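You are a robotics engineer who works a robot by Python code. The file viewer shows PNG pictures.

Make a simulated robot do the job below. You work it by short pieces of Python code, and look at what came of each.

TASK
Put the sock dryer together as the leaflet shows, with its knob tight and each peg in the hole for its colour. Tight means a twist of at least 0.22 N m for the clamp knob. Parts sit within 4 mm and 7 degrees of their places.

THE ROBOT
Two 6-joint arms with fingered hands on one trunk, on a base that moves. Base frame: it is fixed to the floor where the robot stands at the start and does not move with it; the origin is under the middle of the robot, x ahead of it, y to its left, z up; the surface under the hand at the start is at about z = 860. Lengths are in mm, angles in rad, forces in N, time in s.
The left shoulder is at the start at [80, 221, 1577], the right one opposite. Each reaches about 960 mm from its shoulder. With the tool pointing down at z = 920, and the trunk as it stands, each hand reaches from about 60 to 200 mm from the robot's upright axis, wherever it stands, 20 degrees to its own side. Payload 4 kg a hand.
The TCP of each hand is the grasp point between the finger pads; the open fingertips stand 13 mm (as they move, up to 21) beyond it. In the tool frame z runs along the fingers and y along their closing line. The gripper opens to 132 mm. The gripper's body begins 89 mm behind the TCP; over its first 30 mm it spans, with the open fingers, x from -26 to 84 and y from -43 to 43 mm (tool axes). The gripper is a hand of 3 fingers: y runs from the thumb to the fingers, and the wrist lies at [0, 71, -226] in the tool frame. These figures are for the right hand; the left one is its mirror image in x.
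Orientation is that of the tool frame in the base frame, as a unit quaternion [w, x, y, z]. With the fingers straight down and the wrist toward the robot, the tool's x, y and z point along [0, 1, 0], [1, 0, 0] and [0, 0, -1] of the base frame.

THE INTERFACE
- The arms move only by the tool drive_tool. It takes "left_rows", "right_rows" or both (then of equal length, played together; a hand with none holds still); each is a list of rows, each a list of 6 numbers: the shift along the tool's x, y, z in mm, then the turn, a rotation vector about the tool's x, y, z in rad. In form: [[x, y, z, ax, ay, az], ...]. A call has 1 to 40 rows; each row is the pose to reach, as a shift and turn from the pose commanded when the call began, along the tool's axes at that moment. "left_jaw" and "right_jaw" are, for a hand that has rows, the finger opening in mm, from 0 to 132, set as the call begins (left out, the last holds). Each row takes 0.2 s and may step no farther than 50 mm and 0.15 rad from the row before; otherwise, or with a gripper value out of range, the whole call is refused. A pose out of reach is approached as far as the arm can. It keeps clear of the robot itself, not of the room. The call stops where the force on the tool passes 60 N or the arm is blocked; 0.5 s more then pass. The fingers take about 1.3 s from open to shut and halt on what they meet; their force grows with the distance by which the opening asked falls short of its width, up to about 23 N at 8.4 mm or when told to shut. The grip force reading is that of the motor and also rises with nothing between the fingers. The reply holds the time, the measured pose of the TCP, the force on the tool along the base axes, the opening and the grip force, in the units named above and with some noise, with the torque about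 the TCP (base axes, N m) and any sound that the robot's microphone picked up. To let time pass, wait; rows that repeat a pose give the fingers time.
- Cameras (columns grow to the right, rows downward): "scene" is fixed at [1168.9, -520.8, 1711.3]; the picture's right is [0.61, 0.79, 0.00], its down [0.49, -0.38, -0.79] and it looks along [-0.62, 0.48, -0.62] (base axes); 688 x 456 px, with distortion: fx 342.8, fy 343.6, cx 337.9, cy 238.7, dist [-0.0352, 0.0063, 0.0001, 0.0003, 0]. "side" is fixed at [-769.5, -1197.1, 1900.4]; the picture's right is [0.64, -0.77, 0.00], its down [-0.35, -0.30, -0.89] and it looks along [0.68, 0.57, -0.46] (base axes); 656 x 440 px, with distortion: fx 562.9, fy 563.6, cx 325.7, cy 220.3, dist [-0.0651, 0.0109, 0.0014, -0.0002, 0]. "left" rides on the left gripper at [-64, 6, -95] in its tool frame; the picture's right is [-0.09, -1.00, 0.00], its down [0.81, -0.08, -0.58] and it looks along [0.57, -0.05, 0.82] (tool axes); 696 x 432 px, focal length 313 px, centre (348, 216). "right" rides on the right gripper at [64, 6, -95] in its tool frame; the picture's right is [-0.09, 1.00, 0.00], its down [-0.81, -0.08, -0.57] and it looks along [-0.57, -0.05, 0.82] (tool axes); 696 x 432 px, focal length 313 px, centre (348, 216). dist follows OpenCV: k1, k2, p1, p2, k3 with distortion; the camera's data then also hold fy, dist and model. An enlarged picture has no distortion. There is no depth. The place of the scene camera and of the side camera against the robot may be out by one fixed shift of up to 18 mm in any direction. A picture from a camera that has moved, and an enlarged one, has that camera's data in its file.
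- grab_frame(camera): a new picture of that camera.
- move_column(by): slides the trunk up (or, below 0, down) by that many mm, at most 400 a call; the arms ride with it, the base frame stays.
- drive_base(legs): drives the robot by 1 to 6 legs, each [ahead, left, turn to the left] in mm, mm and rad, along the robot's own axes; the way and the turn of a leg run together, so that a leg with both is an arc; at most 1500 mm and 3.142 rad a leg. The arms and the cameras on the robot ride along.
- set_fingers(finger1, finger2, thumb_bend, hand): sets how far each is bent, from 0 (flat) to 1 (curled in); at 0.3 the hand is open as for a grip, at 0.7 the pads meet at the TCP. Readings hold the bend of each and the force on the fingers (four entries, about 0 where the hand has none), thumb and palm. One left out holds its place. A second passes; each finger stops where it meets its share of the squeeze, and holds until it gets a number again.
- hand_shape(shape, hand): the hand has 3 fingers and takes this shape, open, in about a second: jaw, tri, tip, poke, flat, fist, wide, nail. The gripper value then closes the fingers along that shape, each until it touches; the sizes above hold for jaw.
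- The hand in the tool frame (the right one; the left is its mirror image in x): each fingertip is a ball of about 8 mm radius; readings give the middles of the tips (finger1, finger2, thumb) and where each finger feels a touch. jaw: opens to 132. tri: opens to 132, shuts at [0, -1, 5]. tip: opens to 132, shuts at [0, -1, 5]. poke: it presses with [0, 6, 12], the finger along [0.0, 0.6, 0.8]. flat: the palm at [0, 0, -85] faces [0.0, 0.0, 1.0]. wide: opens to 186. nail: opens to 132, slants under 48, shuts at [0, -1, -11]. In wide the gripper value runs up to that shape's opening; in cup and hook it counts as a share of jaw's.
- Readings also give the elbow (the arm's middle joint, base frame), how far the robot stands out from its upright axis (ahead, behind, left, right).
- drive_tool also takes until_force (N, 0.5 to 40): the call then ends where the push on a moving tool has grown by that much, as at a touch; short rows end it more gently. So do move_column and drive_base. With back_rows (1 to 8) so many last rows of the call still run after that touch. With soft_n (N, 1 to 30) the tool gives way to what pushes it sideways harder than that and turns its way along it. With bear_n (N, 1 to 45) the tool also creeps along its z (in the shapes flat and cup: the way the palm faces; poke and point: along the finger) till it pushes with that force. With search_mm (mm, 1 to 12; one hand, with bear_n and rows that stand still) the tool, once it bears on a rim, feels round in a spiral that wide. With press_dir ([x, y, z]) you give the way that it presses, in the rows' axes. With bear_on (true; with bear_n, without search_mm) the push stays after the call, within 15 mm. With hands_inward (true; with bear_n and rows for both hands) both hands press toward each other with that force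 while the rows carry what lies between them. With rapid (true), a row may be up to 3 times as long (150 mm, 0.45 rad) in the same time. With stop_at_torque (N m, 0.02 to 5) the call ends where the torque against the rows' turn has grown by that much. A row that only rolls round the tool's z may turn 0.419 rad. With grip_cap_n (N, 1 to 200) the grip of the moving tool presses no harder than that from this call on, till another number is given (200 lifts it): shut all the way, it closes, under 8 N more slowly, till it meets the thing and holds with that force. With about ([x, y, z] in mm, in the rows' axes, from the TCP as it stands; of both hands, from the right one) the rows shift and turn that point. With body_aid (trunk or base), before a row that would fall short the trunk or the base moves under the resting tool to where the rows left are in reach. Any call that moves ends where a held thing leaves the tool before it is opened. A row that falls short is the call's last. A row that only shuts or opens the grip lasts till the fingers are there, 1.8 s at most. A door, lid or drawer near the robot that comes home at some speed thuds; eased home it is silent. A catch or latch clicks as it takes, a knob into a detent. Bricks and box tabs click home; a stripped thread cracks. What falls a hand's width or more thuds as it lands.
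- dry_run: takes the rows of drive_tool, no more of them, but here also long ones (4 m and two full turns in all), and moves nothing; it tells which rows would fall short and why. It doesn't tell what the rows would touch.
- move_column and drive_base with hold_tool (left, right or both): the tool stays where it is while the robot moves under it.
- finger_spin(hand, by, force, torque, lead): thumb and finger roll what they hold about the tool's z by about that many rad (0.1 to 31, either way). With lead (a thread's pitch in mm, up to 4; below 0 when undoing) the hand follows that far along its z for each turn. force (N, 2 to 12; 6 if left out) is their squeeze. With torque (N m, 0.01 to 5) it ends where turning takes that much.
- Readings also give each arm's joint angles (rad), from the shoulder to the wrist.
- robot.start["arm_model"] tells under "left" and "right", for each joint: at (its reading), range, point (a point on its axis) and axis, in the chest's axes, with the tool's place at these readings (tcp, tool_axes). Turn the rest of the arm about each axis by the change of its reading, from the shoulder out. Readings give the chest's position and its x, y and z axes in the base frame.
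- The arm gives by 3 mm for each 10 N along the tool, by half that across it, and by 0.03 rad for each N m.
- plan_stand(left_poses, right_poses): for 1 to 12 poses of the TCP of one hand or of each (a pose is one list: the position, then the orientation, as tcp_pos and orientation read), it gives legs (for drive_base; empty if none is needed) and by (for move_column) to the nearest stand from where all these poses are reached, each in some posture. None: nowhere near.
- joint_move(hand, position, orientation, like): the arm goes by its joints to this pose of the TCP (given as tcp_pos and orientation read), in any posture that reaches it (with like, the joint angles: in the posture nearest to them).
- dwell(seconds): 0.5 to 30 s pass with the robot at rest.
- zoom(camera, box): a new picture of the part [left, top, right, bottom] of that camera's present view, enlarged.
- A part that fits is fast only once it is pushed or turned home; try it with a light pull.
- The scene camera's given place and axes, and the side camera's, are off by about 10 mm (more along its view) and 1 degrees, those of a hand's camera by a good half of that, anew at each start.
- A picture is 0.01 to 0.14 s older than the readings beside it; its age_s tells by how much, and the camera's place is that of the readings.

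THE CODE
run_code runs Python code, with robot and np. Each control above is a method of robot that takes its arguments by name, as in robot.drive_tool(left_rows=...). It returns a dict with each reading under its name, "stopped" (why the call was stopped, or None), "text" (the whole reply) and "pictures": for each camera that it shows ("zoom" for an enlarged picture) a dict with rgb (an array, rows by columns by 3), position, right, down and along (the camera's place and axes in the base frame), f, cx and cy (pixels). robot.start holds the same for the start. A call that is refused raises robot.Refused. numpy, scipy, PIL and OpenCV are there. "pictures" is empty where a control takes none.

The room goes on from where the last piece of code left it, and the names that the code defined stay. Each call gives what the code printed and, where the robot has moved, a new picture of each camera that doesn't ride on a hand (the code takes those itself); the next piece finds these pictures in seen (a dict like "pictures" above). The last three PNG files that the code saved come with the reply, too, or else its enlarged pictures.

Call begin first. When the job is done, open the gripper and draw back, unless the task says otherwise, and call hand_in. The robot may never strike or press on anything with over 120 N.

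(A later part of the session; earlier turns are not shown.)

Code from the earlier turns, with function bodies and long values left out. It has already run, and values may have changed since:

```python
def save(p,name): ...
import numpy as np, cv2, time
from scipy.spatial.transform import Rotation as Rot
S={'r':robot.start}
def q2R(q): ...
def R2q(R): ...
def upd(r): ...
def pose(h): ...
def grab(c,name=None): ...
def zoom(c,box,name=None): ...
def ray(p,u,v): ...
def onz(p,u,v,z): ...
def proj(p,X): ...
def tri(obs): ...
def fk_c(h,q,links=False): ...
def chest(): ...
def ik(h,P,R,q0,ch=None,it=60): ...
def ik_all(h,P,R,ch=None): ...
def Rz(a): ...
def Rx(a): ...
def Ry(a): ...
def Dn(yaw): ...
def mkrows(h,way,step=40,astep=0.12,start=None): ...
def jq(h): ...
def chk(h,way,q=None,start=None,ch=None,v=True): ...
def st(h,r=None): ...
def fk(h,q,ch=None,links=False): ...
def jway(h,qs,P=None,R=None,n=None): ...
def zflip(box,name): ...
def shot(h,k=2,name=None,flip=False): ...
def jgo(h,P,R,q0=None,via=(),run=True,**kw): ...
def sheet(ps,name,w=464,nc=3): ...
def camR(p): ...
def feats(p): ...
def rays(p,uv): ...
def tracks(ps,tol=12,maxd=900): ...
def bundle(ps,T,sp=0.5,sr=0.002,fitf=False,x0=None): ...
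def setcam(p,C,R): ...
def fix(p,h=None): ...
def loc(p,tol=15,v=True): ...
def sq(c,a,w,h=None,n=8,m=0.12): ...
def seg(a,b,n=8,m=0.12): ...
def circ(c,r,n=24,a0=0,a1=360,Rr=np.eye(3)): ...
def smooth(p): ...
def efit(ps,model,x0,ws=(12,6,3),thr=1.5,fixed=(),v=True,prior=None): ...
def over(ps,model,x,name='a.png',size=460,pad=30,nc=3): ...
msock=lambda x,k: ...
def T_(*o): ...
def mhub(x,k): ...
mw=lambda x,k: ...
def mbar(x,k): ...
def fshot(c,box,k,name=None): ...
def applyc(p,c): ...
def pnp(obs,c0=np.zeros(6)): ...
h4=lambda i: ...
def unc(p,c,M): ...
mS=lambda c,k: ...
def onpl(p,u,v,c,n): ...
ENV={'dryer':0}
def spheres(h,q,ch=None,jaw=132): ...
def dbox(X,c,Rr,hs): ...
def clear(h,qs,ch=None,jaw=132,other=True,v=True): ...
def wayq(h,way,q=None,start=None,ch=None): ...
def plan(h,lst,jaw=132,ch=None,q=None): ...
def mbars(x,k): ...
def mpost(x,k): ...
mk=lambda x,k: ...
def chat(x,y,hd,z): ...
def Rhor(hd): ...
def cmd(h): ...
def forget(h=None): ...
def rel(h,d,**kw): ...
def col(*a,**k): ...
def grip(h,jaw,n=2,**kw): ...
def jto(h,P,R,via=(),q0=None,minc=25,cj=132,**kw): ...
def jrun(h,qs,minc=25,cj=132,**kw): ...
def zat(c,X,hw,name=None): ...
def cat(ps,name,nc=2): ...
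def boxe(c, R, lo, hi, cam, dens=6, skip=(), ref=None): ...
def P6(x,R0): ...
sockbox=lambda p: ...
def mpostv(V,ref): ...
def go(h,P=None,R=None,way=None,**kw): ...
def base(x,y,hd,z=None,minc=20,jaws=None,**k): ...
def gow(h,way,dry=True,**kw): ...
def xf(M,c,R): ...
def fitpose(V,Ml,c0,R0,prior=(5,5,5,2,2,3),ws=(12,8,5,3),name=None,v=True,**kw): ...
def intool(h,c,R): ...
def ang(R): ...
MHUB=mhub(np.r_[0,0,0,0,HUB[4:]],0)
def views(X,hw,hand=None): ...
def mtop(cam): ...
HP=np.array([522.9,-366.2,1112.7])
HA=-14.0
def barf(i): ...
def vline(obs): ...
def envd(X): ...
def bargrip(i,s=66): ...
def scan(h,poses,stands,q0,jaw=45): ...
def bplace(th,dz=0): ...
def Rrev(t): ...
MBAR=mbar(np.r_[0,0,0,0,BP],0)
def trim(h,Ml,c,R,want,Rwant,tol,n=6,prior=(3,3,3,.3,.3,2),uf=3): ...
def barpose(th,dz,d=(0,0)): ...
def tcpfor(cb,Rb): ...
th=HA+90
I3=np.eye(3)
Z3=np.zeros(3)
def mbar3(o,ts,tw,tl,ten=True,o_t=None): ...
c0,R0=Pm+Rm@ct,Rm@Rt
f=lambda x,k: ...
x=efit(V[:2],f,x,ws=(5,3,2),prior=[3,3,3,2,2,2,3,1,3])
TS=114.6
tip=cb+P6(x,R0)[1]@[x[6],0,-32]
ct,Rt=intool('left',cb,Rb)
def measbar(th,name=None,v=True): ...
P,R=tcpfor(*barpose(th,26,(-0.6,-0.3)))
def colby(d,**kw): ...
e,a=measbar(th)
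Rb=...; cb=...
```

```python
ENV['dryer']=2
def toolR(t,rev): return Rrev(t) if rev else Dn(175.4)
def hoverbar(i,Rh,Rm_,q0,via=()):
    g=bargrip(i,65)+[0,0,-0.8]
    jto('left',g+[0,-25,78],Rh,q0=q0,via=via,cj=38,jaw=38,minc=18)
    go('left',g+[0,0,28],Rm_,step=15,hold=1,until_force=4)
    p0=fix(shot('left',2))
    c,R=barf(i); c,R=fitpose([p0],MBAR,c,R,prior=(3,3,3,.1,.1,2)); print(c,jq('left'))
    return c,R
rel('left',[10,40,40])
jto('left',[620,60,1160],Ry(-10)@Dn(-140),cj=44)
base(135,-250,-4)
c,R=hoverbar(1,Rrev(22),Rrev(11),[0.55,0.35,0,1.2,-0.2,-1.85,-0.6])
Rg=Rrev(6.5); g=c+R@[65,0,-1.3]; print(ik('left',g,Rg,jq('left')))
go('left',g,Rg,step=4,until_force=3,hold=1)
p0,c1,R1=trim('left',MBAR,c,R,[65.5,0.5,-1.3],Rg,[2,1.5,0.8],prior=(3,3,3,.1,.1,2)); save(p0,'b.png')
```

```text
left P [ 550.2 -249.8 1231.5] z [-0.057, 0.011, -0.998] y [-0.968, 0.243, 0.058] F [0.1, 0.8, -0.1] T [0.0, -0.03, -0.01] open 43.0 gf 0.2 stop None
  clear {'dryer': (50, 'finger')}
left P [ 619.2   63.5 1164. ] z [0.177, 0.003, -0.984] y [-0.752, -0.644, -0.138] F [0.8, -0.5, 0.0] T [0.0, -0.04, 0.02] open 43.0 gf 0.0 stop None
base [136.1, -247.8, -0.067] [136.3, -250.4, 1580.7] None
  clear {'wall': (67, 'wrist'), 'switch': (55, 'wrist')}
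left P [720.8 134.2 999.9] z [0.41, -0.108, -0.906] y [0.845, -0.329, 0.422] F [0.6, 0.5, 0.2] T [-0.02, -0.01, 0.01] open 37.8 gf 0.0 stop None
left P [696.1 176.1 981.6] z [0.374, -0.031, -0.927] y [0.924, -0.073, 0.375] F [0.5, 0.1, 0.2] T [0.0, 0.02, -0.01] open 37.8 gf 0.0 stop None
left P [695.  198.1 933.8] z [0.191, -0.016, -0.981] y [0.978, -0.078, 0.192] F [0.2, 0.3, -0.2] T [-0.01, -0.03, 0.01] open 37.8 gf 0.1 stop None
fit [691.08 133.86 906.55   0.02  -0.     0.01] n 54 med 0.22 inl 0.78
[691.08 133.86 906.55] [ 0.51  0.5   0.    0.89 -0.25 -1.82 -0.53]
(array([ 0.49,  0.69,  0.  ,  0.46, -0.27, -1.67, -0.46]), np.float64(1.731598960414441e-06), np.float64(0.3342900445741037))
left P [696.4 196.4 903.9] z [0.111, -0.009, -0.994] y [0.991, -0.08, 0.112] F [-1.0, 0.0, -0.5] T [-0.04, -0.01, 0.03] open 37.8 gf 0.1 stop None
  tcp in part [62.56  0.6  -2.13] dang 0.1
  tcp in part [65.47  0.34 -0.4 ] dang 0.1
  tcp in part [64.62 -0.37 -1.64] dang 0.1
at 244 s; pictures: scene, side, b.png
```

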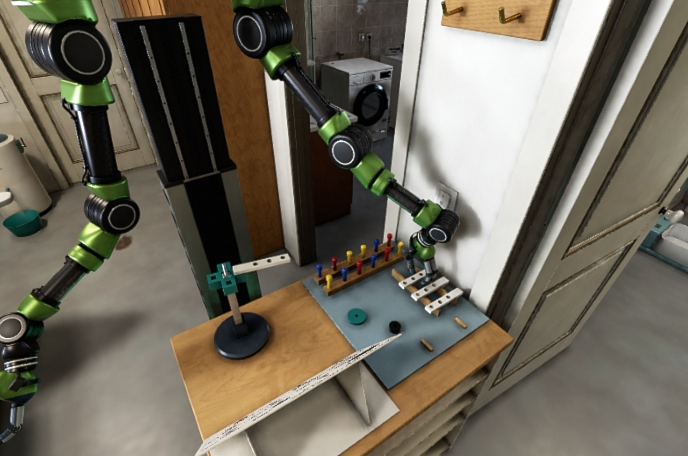

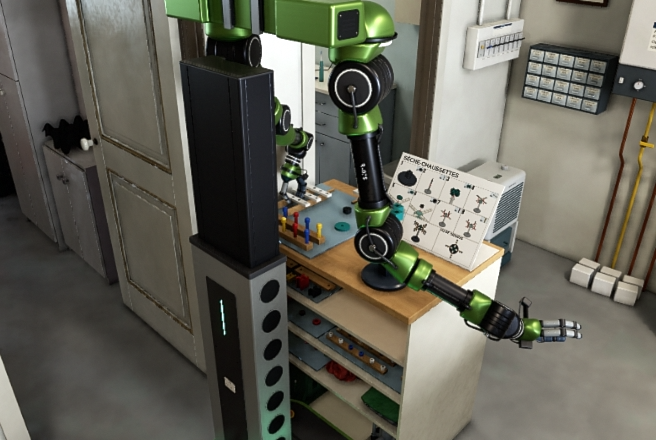

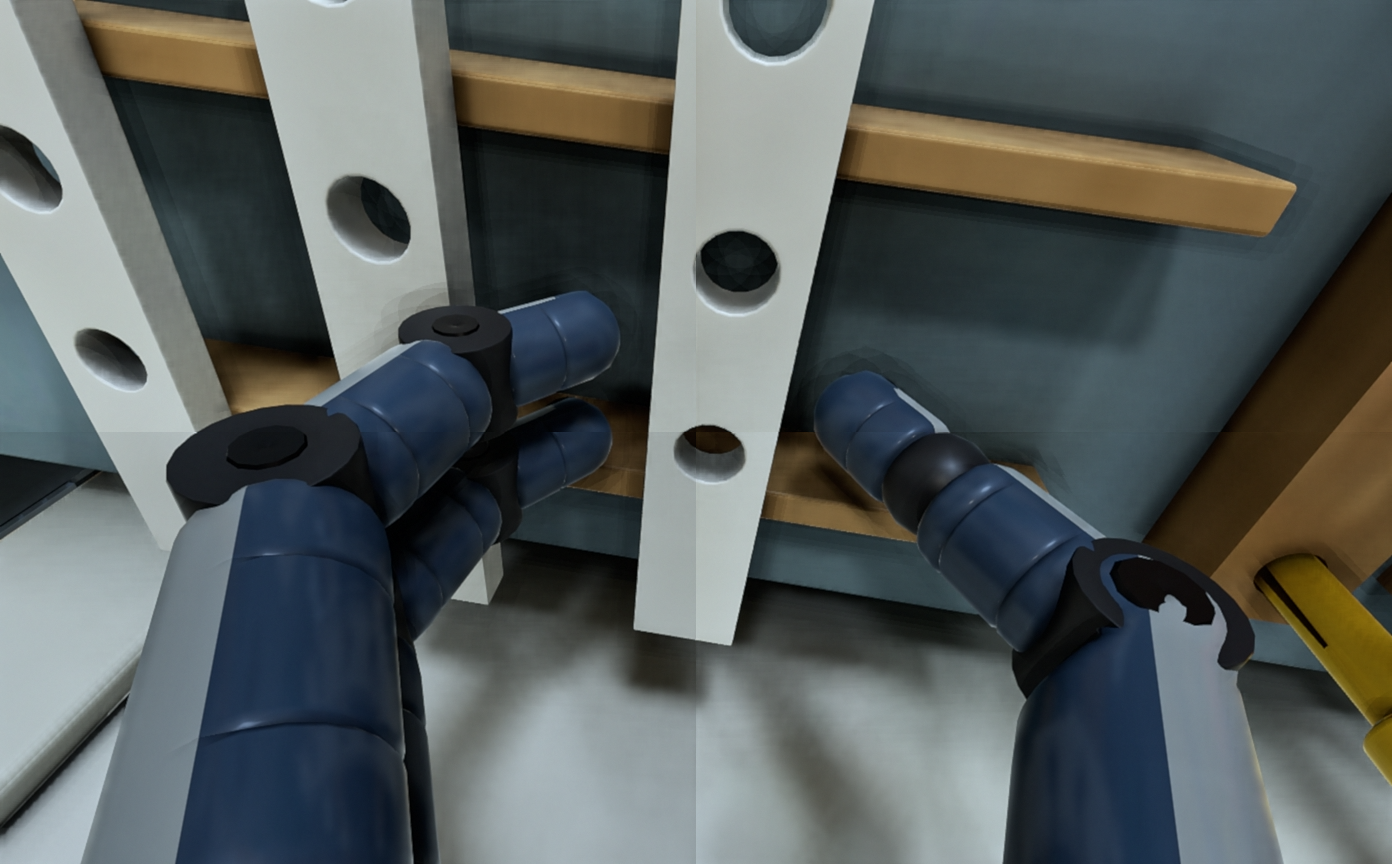

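```python
def takebar(c1,R1):
    global ct,Rt
    r=grip('left',0,4); assert 18<r['left_opening']<23
    p0=fix(shot('left',2))
    c1,R1=fitpose([p0],MBAR,c1,R1,prior=(3,3,3,.1,.1,2)); ct,Rt=intool('left',c1,R1)
    P,Rm=pose('left'); print([ (R1.T@(P+Rm@np.array(t)-c1)).round(1) for t in r['left_touch']])
takebar(c1,R1)
P,Rc=cmd('left')
go('left',way=[(P+[0,0,10],Rrev(7.5)),(P+[0,0,36],Rrev(12))],step=6,astep=0.04,until_force=6)
go('left',g+[5,-35,80],Rrev(23))
q1,e,mg=ik('left',[720,0,1100],Ry(-35)@Dn(10),jq('left')); print(q1,e,mg)
jrun('left',[q1],cj=24)
q2,e,mg=ik('left',[700,-170,1230],Ry(-20)@Dn(85),[-0.2,0.5,0,1.4,0.6,-1.6,1.8]); print(q2,e,mg)
q=jq('left')
for t in np.linspace(0,1,6):
    P,R=fk('left',q+(q2-q)*t); print(P,R[:,2])
clear('left',[q+(q2-q)*t for t in np.linspace(0,1,10)],jaw=24)
```

```text
left P [697.4 198.  903.4] z [0.111, -0.009, -0.994] y [0.991, -0.08, 0.112] F [-0.8, 0.5, 0.0] T [0.0, 0.0, 0.02] open 19.2 gf 23.1 stop None
  tips [[-12.8, 17.8, 4.7], [12.5, 17.9, 5.0], [-0.9, -16.3, 3.0]] [11.1, 10.7, 0.0, 0.0, 21.8, 0.0]
fit [692.78 133.77 906.14   0.06  -0.01  -0.17] n 54 med 0.28 inl 0.81
[array([ 52.9, -12.7,  -6.7]), array([ 76.2, -12.4,  -6.1]), array([64.3, 11.1, -7.8])]
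left P [696.7 199.3 941.4] z [0.204, -0.015, -0.979] y [0.976, -0.079, 0.204] F [-0.4, 0.9, 0.2] T [-0.01, -0.01, -0.02] open 19.2 gf 23.1 stop None
left P [700.7 163.4 987.1] z [0.39, -0.035, -0.92] y [0.917, -0.074, 0.391] F [-0.5, 0.6, 0.6] T [0.02, 0.0, 0.0] open 19.2 gf 23.3 stop None
[ 0.18  0.16  0.    1.86  0.12 -2.01  0.08] 0.12952225556317387 0.0
  clear {}
left P [ 743.8    2.9 1110.9] z [0.653, 0.014, -0.758] y [0.744, 0.178, 0.644] F [0.3, 0.0, -0.4] T [-0.01, -0.02, 0.01] open 19.2 gf 23.8 stop None
[-0.09  0.28  0.    2.08  0.68 -1.89  1.9 ] 1.527653820626772e-07 0.11966918407077087
[ 740.19    2.85 1108.72] [ 0.66  0.01 -0.75]
[ 754.44  -19.16 1139.29] [ 0.68  0.09 -0.73]
[ 756.79  -46.95 1165.54] [ 0.65  0.14 -0.75]
[ 748.18  -81.56 1187.91] [ 0.58  0.15 -0.8 ]
[ 729.17 -123.05 1208.41] [ 0.48  0.1  -0.87]
[ 699.97 -170.01 1230.02] [ 0.34 -0.   -0.94]
  clear {}
at 252 s; pictures: scene, side, 490_zoom.png, 491_zoom.png, 492_zoom.png
```

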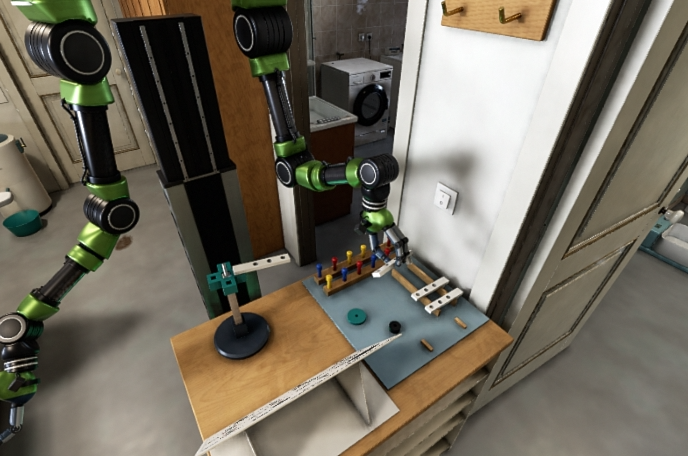

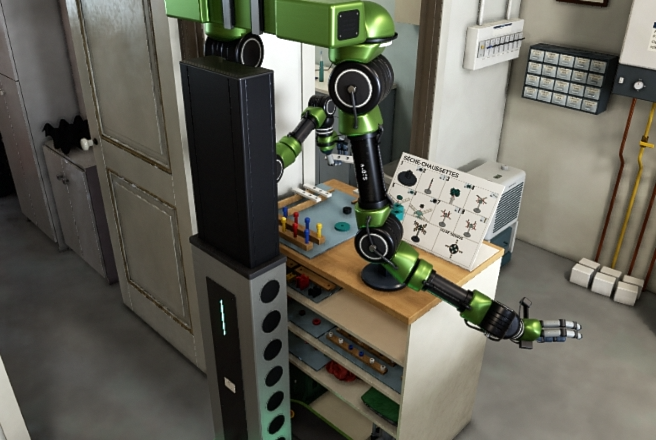

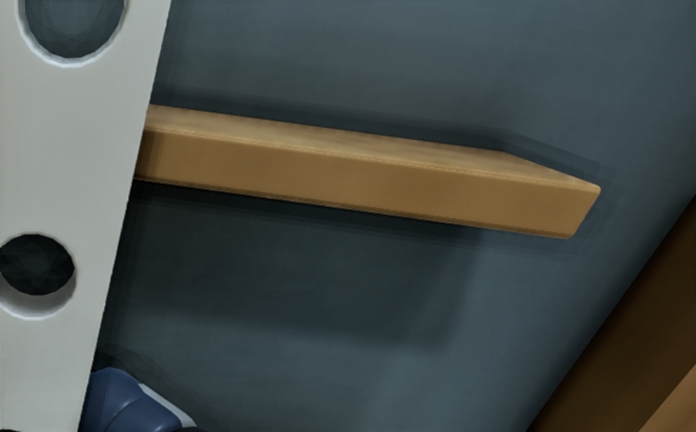

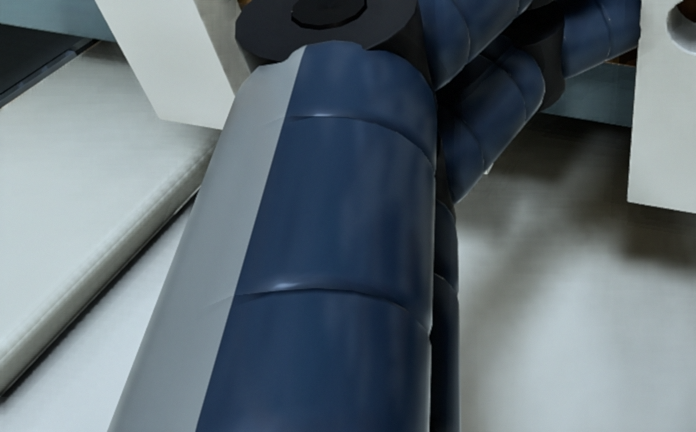

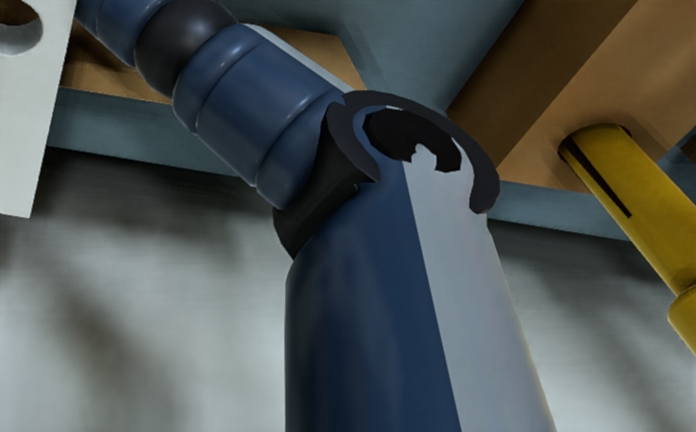

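```python
def hidden(X,cam,boxes,h=None):
    hid=np.zeros(len(X),bool); cam=np.array(cam)
    for c,R,lo,hi in boxes:
        o=(X-c)@R; d=(cam-X)@R; lo=np.array(lo)+0.35; hi=np.array(hi)-0.35
        t1=(lo-o)/(d+1e-12); t2=(hi-o)/(d+1e-12); tn=np.minimum(t1,t2).max(1); tf=np.maximum(t1,t2).min(1)
        hid|=(tf>np.maximum(tn,0))&(tn<1)
    if h:
        P,R=pose(h); tips=np.array(S['r'][h+'_fingertips'])
        for t in tips:
            s=np.sign(t[1]) if abs(t[1])>1 else 1
            ch_=np.array([t,[t[0],t[1]+s*12,-16],[t[0],s*(36+abs(t[1])*0.42),-49],[t[0],s*30,-95]])
            for a,b in zip(ch_[:-1],ch_[1:]):
                for u in np.linspace(0,1,5):
                    C=P+R@(a+(b-a)*u); d=cam-X; L=np.linalg.norm(d,axis=1); d=d/L[:,None]; tt=np.clip(((C-X)*d).sum(1),0,L)
                    hid|=np.linalg.norm(X+d*tt[:,None]-C,axis=1)<10.5
    return hid
def hubboxes(c,R): return [(c,R,[-45,-16,-26],[45,16,0]),(c,R,[-16,-45,-26],[16,45,0]),(c,R,[-4,-4,0],[4,4,37])]
def barboxes(c,R): return [(c,R,[-16.1,-12,-10],[127.9,12,0]),(c,R,[TS-6,-6,-32],[TS+6,6,-10])]
def mhub3(o):
    M=[MHUB]
    for i in range(4):
        Rr=Rz(90*i); M.append(xf(boxe(Z3,I3,[16,-16,-26],[45,16,0],Rr.T@o,4,skip=[(2,1),(0,0)]),Z3,Rr))
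    return np.vstack(M)
HUBP=[HP.copy(),Rz(HA)]; PLACED=[90]
def barin(k,dz=0): 
    cH,RH_=HUBP; return cH+RH_@Rz(k)@[31.1+TS,0,10+dz],RH_@Rz(k+180)
def meashub(V,extra=(),h='left',ws=(8,5,3)):
    cH,RH_=HUBP
    B=hubboxes(cH,RH_)+[b for k in PLACED for b in barboxes(*barin(k))]+list(extra)
    Ml=[]
    for p in V:
        M=mhub3(RH_.T@(p['position']-cH)); Ml.append(M[~hidden(xf(M,cH,RH_)[:,:3],p['position'],B,h)])
    HUBP[:]=fitpose(V,Ml,cH,RH_,prior=(4,4,1,1,1,1),ws=ws,v=False); return Ml
def measbar(k,name=None,ws=(6,4,3)):
    V=views(HUBP[0]+HUBP[1]@Rz(k)@[45,0,15],66)
    Pm,Rm=pose('left'); c0,R0=Pm+Rm@ct,Rm@Rt
    Mh=meashub(V,barboxes(c0,R0),ws=ws); cH,RH_=HUBP
    B=hubboxes(cH,RH_)+[b for j in PLACED for b in barboxes(*barin(j))]+barboxes(c0,R0); Ml=[]
    for p in V:
        M=mbar3(R0.T@(p['position']-c0),TS,12.2,22); Ml.append(M[~hidden(xf(M,c0,R0)[:,:3],p['position'],B,'left')])
    cb,Rb=fitpose(V,Ml,c0,R0,prior=(3,3,3,1.5,1.5,1),ws=ws,v=False)
    e=cb+Rb@[TS,0,-32]-(cH+RH_@Rz(k)@[31.1,0,0]); a=ang(Rb@barin(k)[1].T)
    print('  tip-socket',e,'ang',a,'hub',cH,ang(RH_),'read-seen',c0+R0@[TS,0,-32]-cb-Rb@[TS,0,-32])
    if name: over(V,lambda x,j: (lambda M:M[np.linalg.norm(M[:,:2]-HP[:2],axis=1)<90])(np.vstack([xf(Ml[j],cb,Rb),xf(Mh[j],cH,RH_)])),None,name,size=690)
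    return e,a,cb,Rb
jrun('left',[q2],cj=24)
base(70,-110,0)
V=views(HP+[0,0,5],66); HUBP[0]=HP+[0,2.5,0]; meashub(V,ws=(12,8,5,3)); meashub(V); print(HUBP[0],ang(HUBP[1]))
k=0
P,R=tcpfor(*barin(k,40))
jto('left',P+[20,30,55],R,cj=24)
go('left',P,R,hold=1)
e,a,cb,Rb=measbar(k,'a.png',ws=(10,6,4,3))
```

```text
clear {}
left P [ 697.9 -173.6 1230.9] z [0.343, -0.002, -0.939] y [0.084, 0.996, 0.029] F [-0.5, 0.0, 0.2] T [0.01, -0.02, -0.03] open 19.4 gf 22.7 stop None
base [69.0, -110.6, 0.002] [70.4, -115.5, 1581.3] None
[ 523.07 -363.28 1113.7 ] [ -1.81   0.08 -13.51]
  clear {'dryer': (55, 'finger')}
left P [ 620.2 -352.  1218.7] z [0.025, 0.078, -0.997] y [0.226, 0.971, 0.081] F [-0.8, 0.4, -0.5] T [0.0, 0.01, -0.03] open 19.7 gf 22.8 stop None
left P [ 600.4 -381.1 1164. ] z [0.025, 0.078, -0.997] y [0.226, 0.971, 0.081] F [0.2, 0.2, 0.7] T [0.0, -0.02, -0.03] open 19.7 gf 23.2 stop None
  tip-socket [-3.6   0.74 22.73] ang [ 2.6  -0.57  0.13] hub [ 523.04 -363.05 1113.4 ] [ -2.25   0.12 -13.39] read-seen [ 1.91 -0.19 -1.46]
at 261 s; pictures: scene, side, a.png
```

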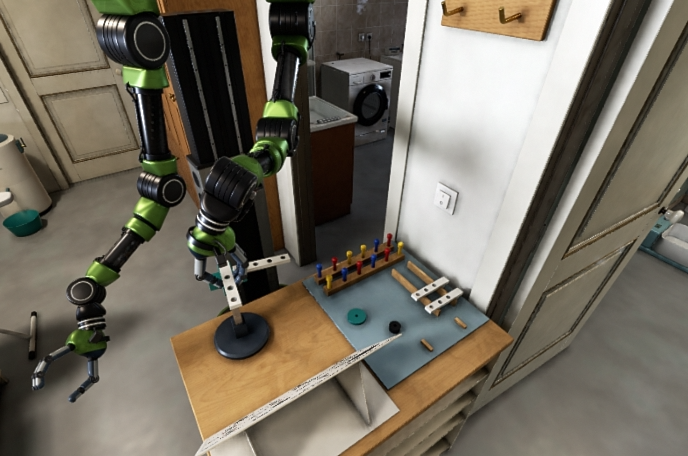

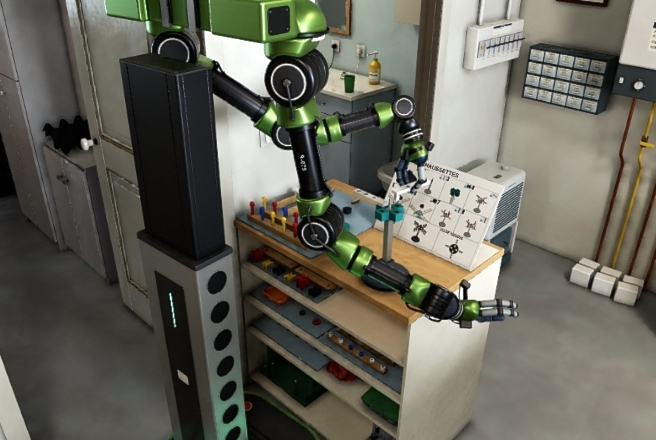

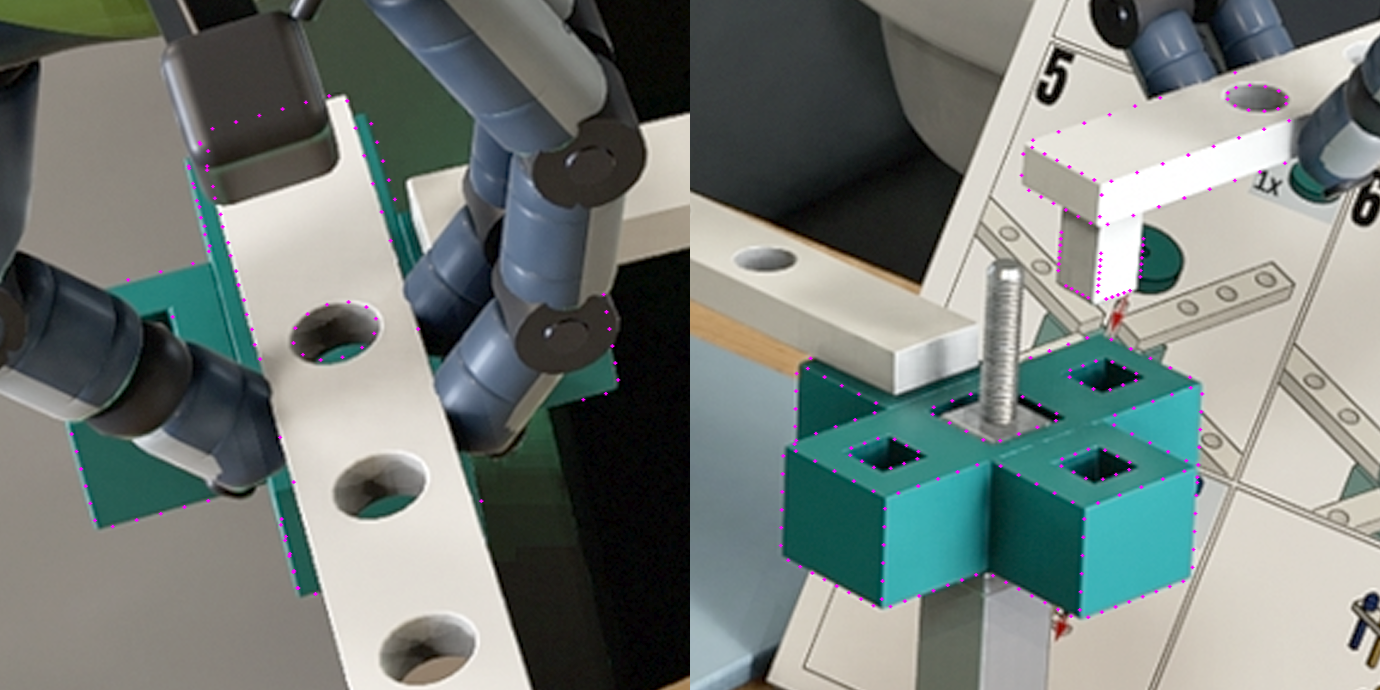

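```python
def insertbar(k,cb,Rb):
    global ct,Rt
    ct,Rt=intool('left',cb,Rb)
    P,R=tcpfor(*barin(k,26.5))
    go('left',P,R,step=5,astep=0.03,until_force=2)
    for it in range(12):
        e,a,cb,Rb=measbar(k,'a.png')
        if np.abs(e[:2]).max()<0.35 and e[2]>0.8: break
        rel('left',-0.6*(e-[0,0,4.5]),until_force=2,v=False)
    else: raise Exception('no trim')
    r=colby(-e[2]-6,until_force=2)
    e,a,cb,Rb=measbar(k,'a.png')
    if r['stopped'] or e[2]>-4: raise Exception('not in')
    colby(-(e[2]+22)-1,until_force=2.5)
    return measbar(k,'a.png')
e,a,cb,Rb=insertbar(0,cb,Rb)
```

```text
left P [ 605.5 -378.6 1144.2] z [0.018, 0.03, -0.999] y [0.23, 0.973, 0.033] F [0.3, -0.7, -0.7] T [0.01, 0.01, 0.02] open 19.7 gf 23.0 stop None
  tip-socket [1.12 3.14 3.09] ang [ 0.68 -0.17  0.05] hub [ 523.3  -363.08 1113.28] [ -2.33   0.   -13.6 ] read-seen [-0.02 -0.87 -0.25]
  tip-socket [0.26 1.33 3.71] ang [ 0.72 -0.31  0.06] hub [ 523.38 -363.05 1113.22] [ -2.38   0.02 -13.62] read-seen [-1.24 -1.68  1.69]
  tip-socket [0.47 0.59 3.56] ang [ 0.63 -0.32  0.1 ] hub [ 523.37 -363.08 1113.24] [ -2.34  -0.03 -13.6 ] read-seen [-0.84 -1.51  0.8 ]
  tip-socket [0.64 0.39 4.27] ang [ 0.75 -0.21  0.14] hub [ 523.29 -363.2  1113.3 ] [ -2.33  -0.03 -13.67] read-seen [-0.02 -0.95  1.03]
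  tip-socket [0.41 0.3  4.44] ang [ 0.7  -0.26  0.08] hub [ 523.29 -363.15 1113.3 ] [ -2.29  -0.02 -13.6 ] read-seen [ 0.2  -0.85  0.88]
  tip-socket [-0.08  0.64  4.34] ang [ 0.68 -0.35  0.03] hub [ 523.24 -363.12 1113.31] [ -2.29   0.02 -13.55] read-seen [-1.26 -0.65  1.68]
  tip-socket [-1.17  0.14  4.31] ang [ 0.59 -0.27  0.06] hub [ 523.28 -363.11 1113.29] [ -2.29   0.02 -13.58] read-seen [-0.61 -1.35  0.34]
  tip-socket [-1.38 -0.55  4.74] ang [ 0.74 -0.28  0.06] hub [ 523.37 -363.03 1113.23] [ -2.35   0.03 -13.59] read-seen [-0.59 -0.33  1.38]
  tip-socket [-0.09 -0.93  4.39] ang [ 0.79 -0.26  0.07] hub [ 523.43 -363.03 1113.2 ] [ -2.38   0.01 -13.61] read-seen [-0.24 -0.55  0.64]
  tip-socket [ 0.36 -0.62  3.92] ang [ 0.55 -0.27  0.08] hub [ 523.38 -363.08 1113.23] [ -2.33   0.   -13.59] read-seen [-1.65 -0.71 -0.53]
  tip-socket [ 0.54 -0.19  3.86] ang [ 0.65 -0.2   0.06] hub [ 523.36 -363.08 1113.25] [ -2.31  -0.01 -13.58] read-seen [-1.61 -0.94 -0.49]
  tip-socket [ 0.55 -0.14  4.25] ang [ 0.77 -0.3   0.16] hub [ 523.35 -363.14 1113.27] [ -2.35  -0.03 -13.67] read-seen [-1.09 -0.59  0.48]
Traceback (most recent call last):
  File "code78", line 17, in <module>
    e,a,cb,Rb=insertbar(0,cb,Rb)
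              ~~~~~~~~~^^^^^^^^^
  File "code78", line 11, in insertbar
    else: raise Exception('no trim')
          ^^^^^^^^^^^^^^^^^^^^^^^^^^
Exception: no trim
at 269 s; pictures: scene, side, a.png
```

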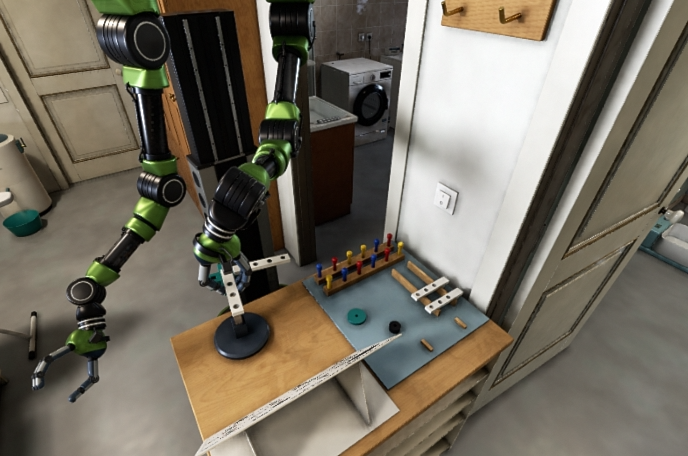

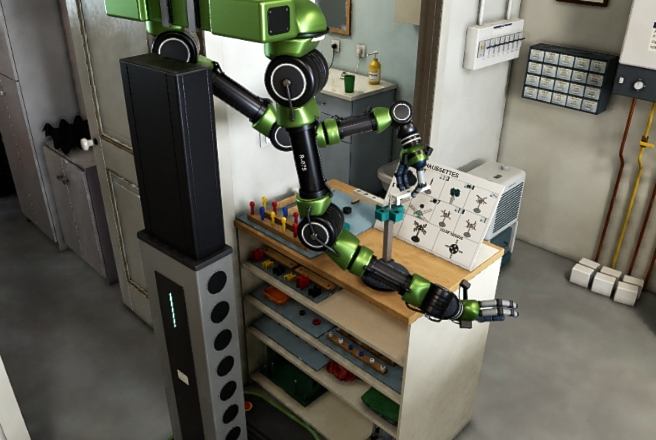

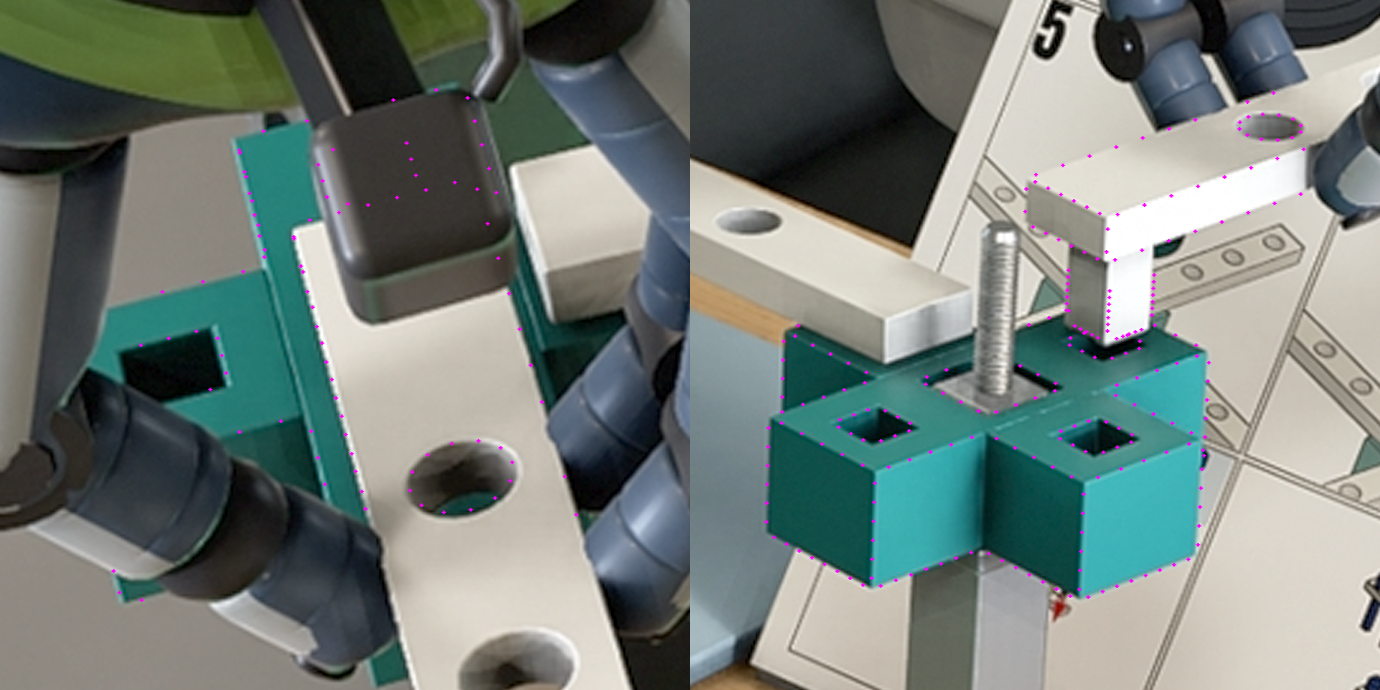

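```python
def insertbar(k,cb=None,Rb=None,tol=0.42):
    global ct,Rt
    if cb is not None:
        ct,Rt=intool('left',cb,Rb)
        P,R=tcpfor(*barin(k,26.5))
        go('left',P,R,step=5,astep=0.03,until_force=2)
    for it in range(20):
        e,a,cb,Rb=measbar(k,'a.png')
        if np.abs(e[:2]).max()<tol and e[2]>0.8: break
        rel('left',-0.7*(e-[0,0,4.5]),until_force=2,v=False)
    else: raise Exception('no trim')
    r=colby(-e[2]-6,until_force=2)
    e,a,cb,Rb=measbar(k,'a.png')
    if r['stopped'] or e[2]>-4: raise Exception('not in')
    colby(-(e[2]+22)-0.5,until_force=2.5)
    return measbar(k,'a.png')
e,a,cb,Rb=insertbar(0)
```

```text
tip-socket [0.6  0.11 4.54] ang [ 0.71 -0.31  0.17] hub [ 523.33 -363.15 1113.26] [ -2.37   0.   -13.69] read-seen [-1.01 -0.32  0.12]
  tip-socket [0.52 0.38 5.29] ang [ 0.58 -0.23  0.01] hub [ 523.2  -363.12 1113.35] [ -2.24   0.02 -13.53] read-seen [-1.13 -0.2   0.9 ]
  tip-socket [0.48 0.36 4.93] ang [ 0.6  -0.25  0.11] hub [ 523.16 -363.19 1113.39] [ -2.27  -0.02 -13.62] read-seen [-1.13 -0.17  0.9 ]
  tip-socket [0.45 0.4  4.85] ang [ 0.59 -0.27  0.15] hub [ 523.16 -363.21 1113.39] [ -2.29  -0.01 -13.65] read-seen [-1.2  -0.16  0.88]
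  tip-socket [0.08 0.15 4.78] ang [ 0.67 -0.35  0.04] hub [ 523.27 -363.08 1113.29] [ -2.28   0.04 -13.56] read-seen [-0.66 -1.29  1.38]
colby -10.782980771054781 dTCP [ -0.9  -1.2 -11.1] F [-0.3, 0.3, -0.5] [-0.05, 0.02, 0.02] None
  tip-socket [-0.37 -0.73 -6.32] ang [ 0.92 -1.27 -0.31] hub [ 523.43 -362.6  1113.27] [ -2.53   0.09 -13.6 ] read-seen [-1.26 -2.08  1.41]
colby -16.180089163028242 dTCP [  0.7   1.6 -15.6] F [0.1, -0.4, 0.8] [0.03, 0.04, 0.05] None
  tip-socket [ -0.26  -1.51 -21.61] ang [-0.29  0.18 -0.28] hub [ 522.93 -361.95 1113.08] [ -1.45  -0.39 -13.58] read-seen [-0.18 -0.36  1.11]
at 274 s; pictures: scene, side, a.png
```

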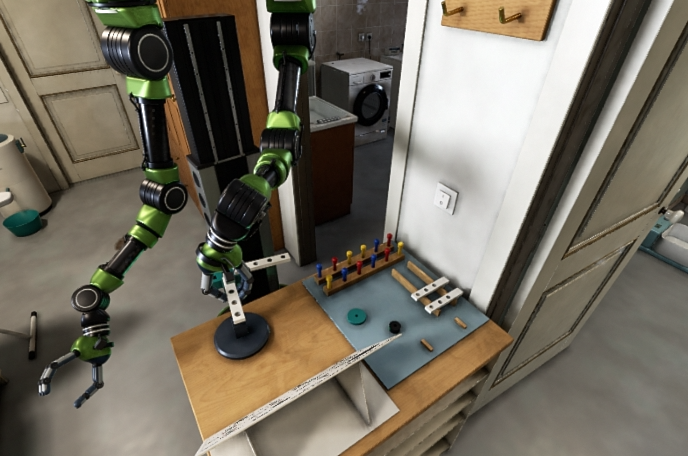

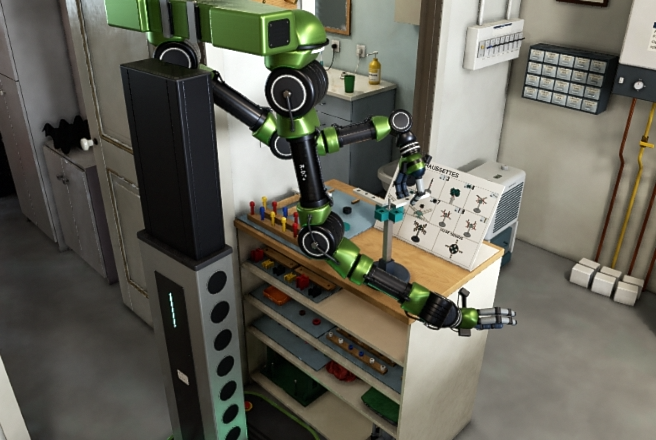

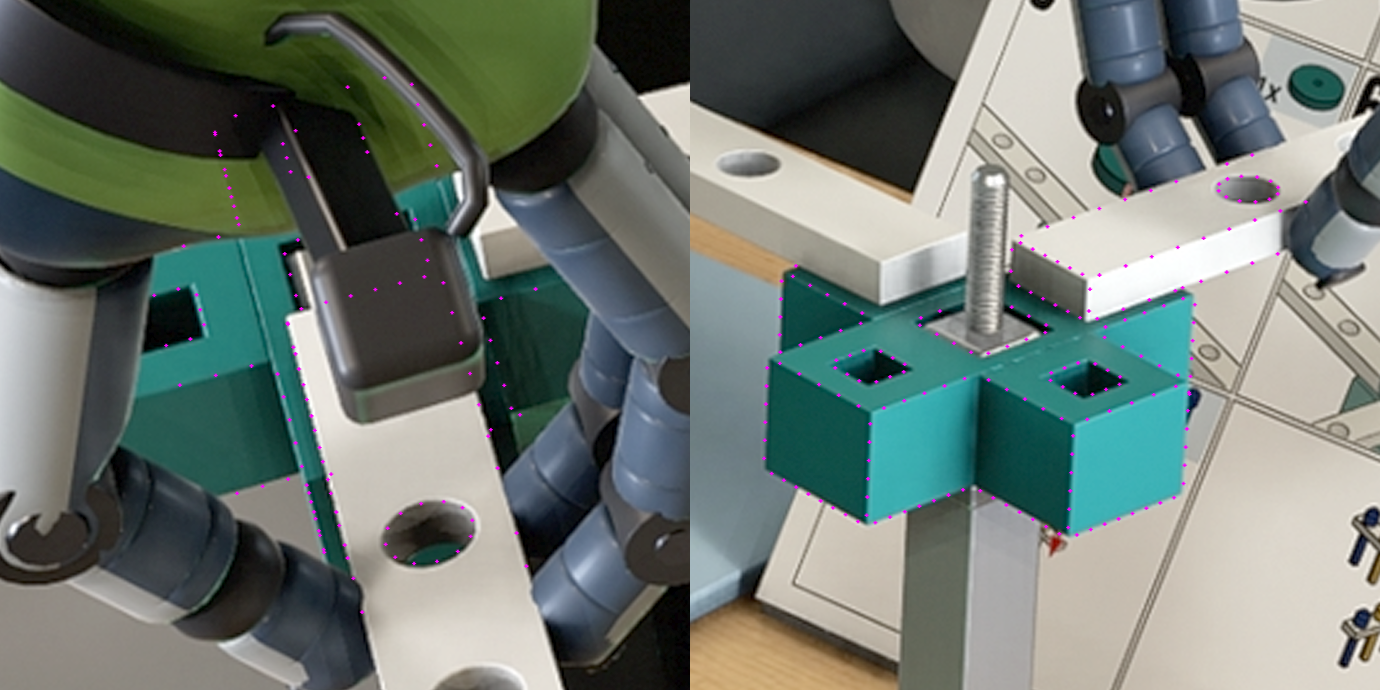

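```python
def release():
    grip('left',44,3); col(1585); rel('left',[0,0,75])
release(); PLACED.append(0)
V=views(HP+[0,0,5],110); meashub(V,ws=(12,8,5,3)); print(HUBP[0],ang(HUBP[1])); cat(V,'a.png')
jto('left',[660,0,1180],Ry(-10)@Dn(125),cj=44)
base(140,-200,0)
Rg=Dn(175.4)
c,R=hoverbar(2,Rg,Rg,[0.37,0.36,0,1.1,0.4,-0.85,2.5])
g=c+R@[65,0,-1.3]; print(ik('left',g,Rg,jq('left')))
p=grab('left','b.png')
```

```text
left P [ 603.7 -381.6 1120.8] z [0.018, 0.03, -0.999] y [0.23, 0.973, 0.033] F [-0.3, 0.0, 0.7] T [-0.03, 0.0, 0.0] open 42.9 gf 0.1 stop None
  tips [[-12.1, 29.7, 5.3], [12.0, 30.4, 4.2], [-0.4, -30.1, 3.6]] [0.1, 0.1, 0.1, 0.1, 0.0, 0.0]
col [70.2, -118.3, 1580.7] None
left P [ 602.9 -383.6 1222.6] z [0.02, 0.03, -0.999] y [0.23, 0.973, 0.034] F [0.2, -0.1, 0.3] T [0.02, 0.02, 0.03] open 42.9 gf 0.0 stop None
[ 527.53 -362.64 1114.23] [ -2.15   2.44 -13.38]
  clear {'dryer': (51, 'finger')}
left P [ 660.3    0.6 1177.7] z [0.167, -0.006, -0.986] y [-0.564, 0.82, -0.1] F [-0.6, 0.1, 0.2] T [-0.01, 0.03, 0.0] open 42.9 gf 0.0 stop None
base [138.0, -200.2, -0.007] [136.6, -200.3, 1580.0] None
  clear {'wall': (43, 'cam'), 'switch': (52, 'wrist')}
left P [757.7 169.2 982.9] z [-0.001, 0.001, -1.0] y [-0.997, 0.078, 0.001] F [-0.8, -0.6, 0.1] T [-0.01, 0.04, 0.01] open 37.2 gf 0.1 stop None
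left P [758.5 192.9 931.7] z [-0.001, 0.004, -1.0] y [-0.997, 0.078, 0.002] F [-0.2, 0.3, -0.3] T [-0.01, -0.03, -0.01] open 37.2 gf 0.2 stop None
fit [751.9  129.6  905.39  -0.04   0.     0.  ] n 68 med 0.37 inl 0.78
[751.9  129.6  905.39] [ 0.37  0.36  0.    1.06  0.39 -0.82  2.52]
(array([ 0.37,  0.4 ,  0.  ,  0.93,  0.42, -0.73,  2.47]), np.float64(4.8645119955161777e-05), np.float64(0.5331018755055652))
at 287 s; pictures: scene, side, a.png, b.png
```

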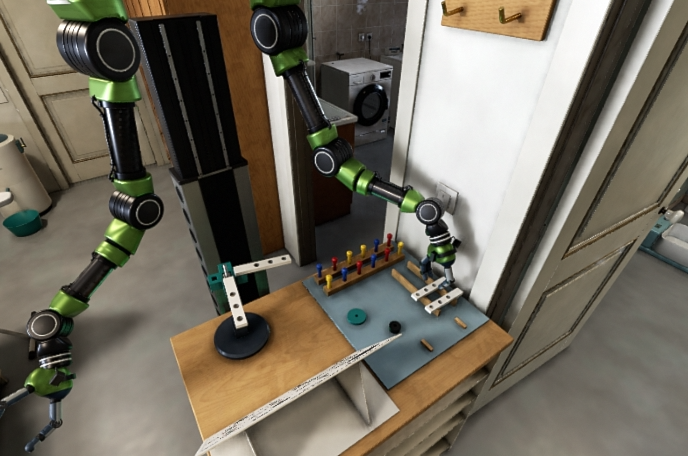

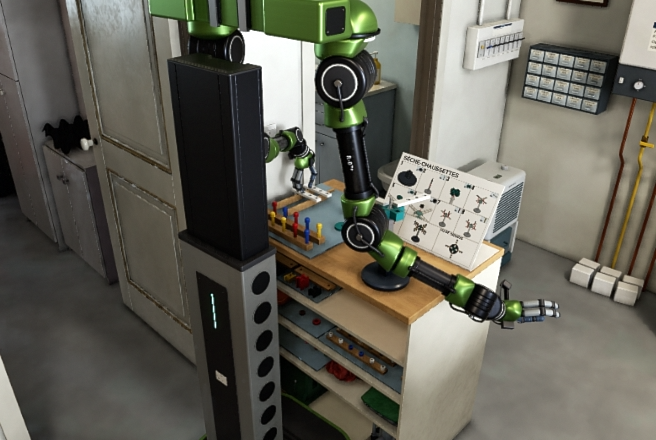

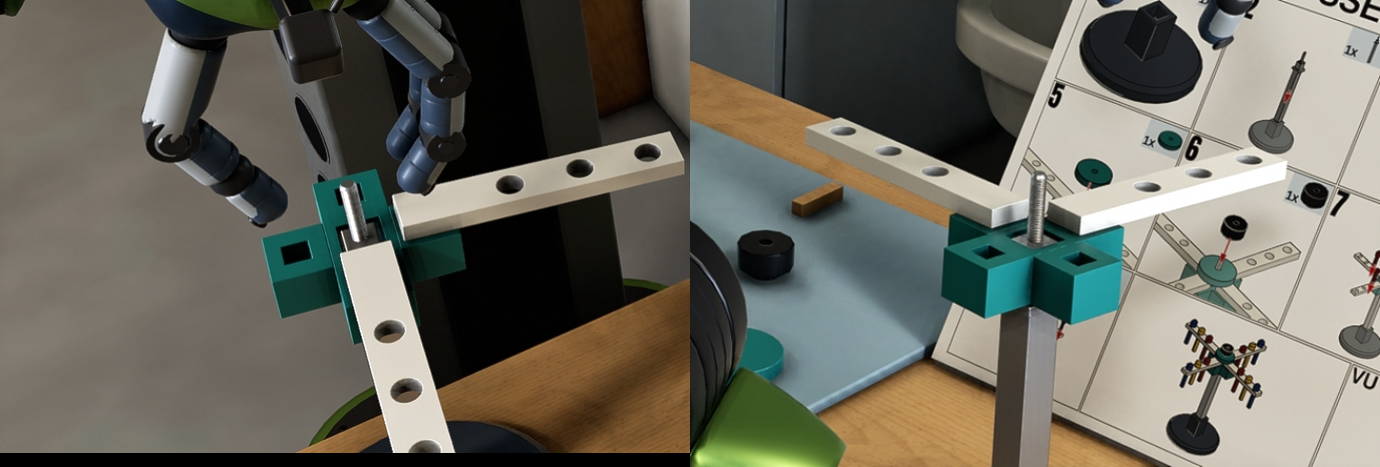

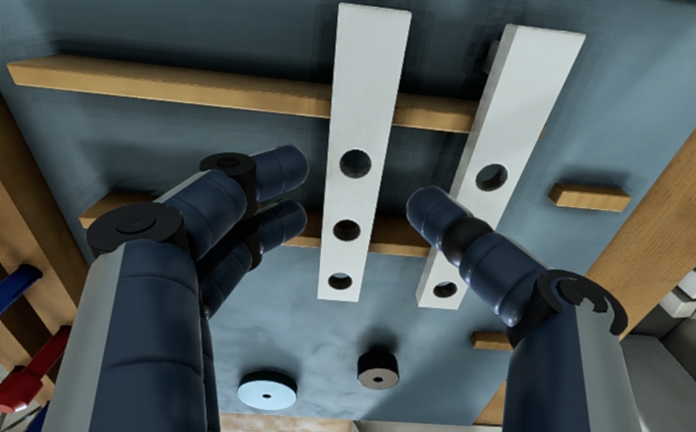

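```python
go('left',g,Rg,step=4,until_force=3,hold=1)
p0,c1,R1=trim('left',MBAR,c,R,[65.5,0,-1.0],Rg,[2,1.5,0.8],prior=(3,3,3,.1,.1,2))
takebar(c1,R1)
rel('left',[0,0,36],step=6,until_force=6)
rel('left',[0,-50,45])
jto('left',[690,0,1150],Ry(-10)@Dn(125),cj=24)
base(40,-110,0)
V=views(HP+[0,0,5],66); meashub(V); print(HUBP[0],ang(HUBP[1]))
k=180
P,R=tcpfor(*barin(k,40))
jto('left',[540,-120,1230],Ry(-10)@Dn(100),cj=24)
jto('left',P+[0,20,50],R,cj=24)
go('left',P,R,hold=1)
e,a,cb,Rb=measbar(k,'a.png',ws=(10,6,4,3))
```

```text
left P [759.7 195.  903.4] z [-0.001, 0.004, -1.0] y [-0.997, 0.078, 0.002] F [0.0, 0.1, 0.0] T [-0.02, 0.0, -0.02] open 37.2 gf 0.1 stop None
  tcp in part [64.8  -2.68 -1.87] dang 0.3
  tcp in part [65.67  0.23 -2.77] dang 0.2
  tcp in part [66.73  1.98 -0.74] dang 0.6
  tcp in part [62.83  1.56 -1.08] dang 0.5
  tcp in part [63.62 -0.    0.41] dang 0.3
  tcp in part [66.42 -2.35 -1.71] dang 0.3
  tcp in part [66.85 -0.41 -1.33] dang 0.4
left P [756.7 195.8 903.7] z [0.004, -0.002, -1.0] y [-0.997, 0.081, -0.004] F [0.3, 0.0, 0.1] T [0.05, 0.04, 0.0] open 19.8 gf 23.1 stop None
  tips [[-12.2, 17.6, 5.9], [12.4, 17.0, 5.2], [0.2, -18.0, 3.3]] [11.2, 11.5, 0.1, 0.0, 22.8, 0.0]
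fit [750.25 129.28 906.65  -0.02  -0.    -0.05] n 68 med 0.65 inl 0.68
[array([79.1, 10.5, -7.2]), array([55. , 10.7, -7.7]), array([ 66.7, -13. ,  -6.2])]
left P [756.6 197.4 939.2] z [-0.004, 0.004, -1.0] y [-0.997, 0.081, 0.004] F [-0.2, 0.2, 0.1] T [0.01, 0.02, 0.01] open 19.8 gf 23.1 stop None
left P [758.  144.8 985.6] z [-0.004, 0.007, -1.0] y [-0.997, 0.081, 0.005] F [-0.3, 0.1, 0.4] T [0.01, 0.0, 0.04] open 19.8 gf 23.2 stop None
  clear {}
left P [ 690.5    0.3 1147.5] z [0.176, -0.003, -0.984] y [-0.562, 0.821, -0.103] F [0.4, 0.4, 0.1] T [0.01, 0.0, 0.0] open 19.8 gf 23.1 stop None
base [37.6, -106.7, -0.001] [40.6, -111.9, 1580.2] None
[ 527.47 -362.7  1114.27] [ -2.06   2.45 -13.35]
  clear {}
left P [ 542.1 -118.6 1231.3] z [0.174, -0.003, -0.985] y [-0.173, 0.984, -0.033] F [-0.2, -0.1, 0.7] T [0.05, -0.02, 0.0] open 19.8 gf 22.8 stop None
  clear {'dryer': (56, 'finger')}
left P [ 451.8 -324.1 1213.6] z [-0.046, -0.037, -0.998] y [0.226, 0.973, -0.046] F [-0.2, -0.6, -0.2] T [0.0, 0.04, -0.01] open 19.8 gf 23.4 stop None
left P [ 452.9 -343.2 1162.8] z [-0.046, -0.033, -0.998] y [0.233, 0.971, -0.043] F [0.8, -0.7, -1.2] T [-0.03, 0.0, -0.01] open 19.8 gf 23.2 stop None
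  tip-socket [-1.22 -1.56 16.56] ang [-1.05  0.4  -0.3 ] hub [ 527.56 -362.71 1114.12] [ -2.01   2.46 -13.33] read-seen [ 2.04  2.72 -0.16]
at 309 s; pictures: scene, side, a.png
```

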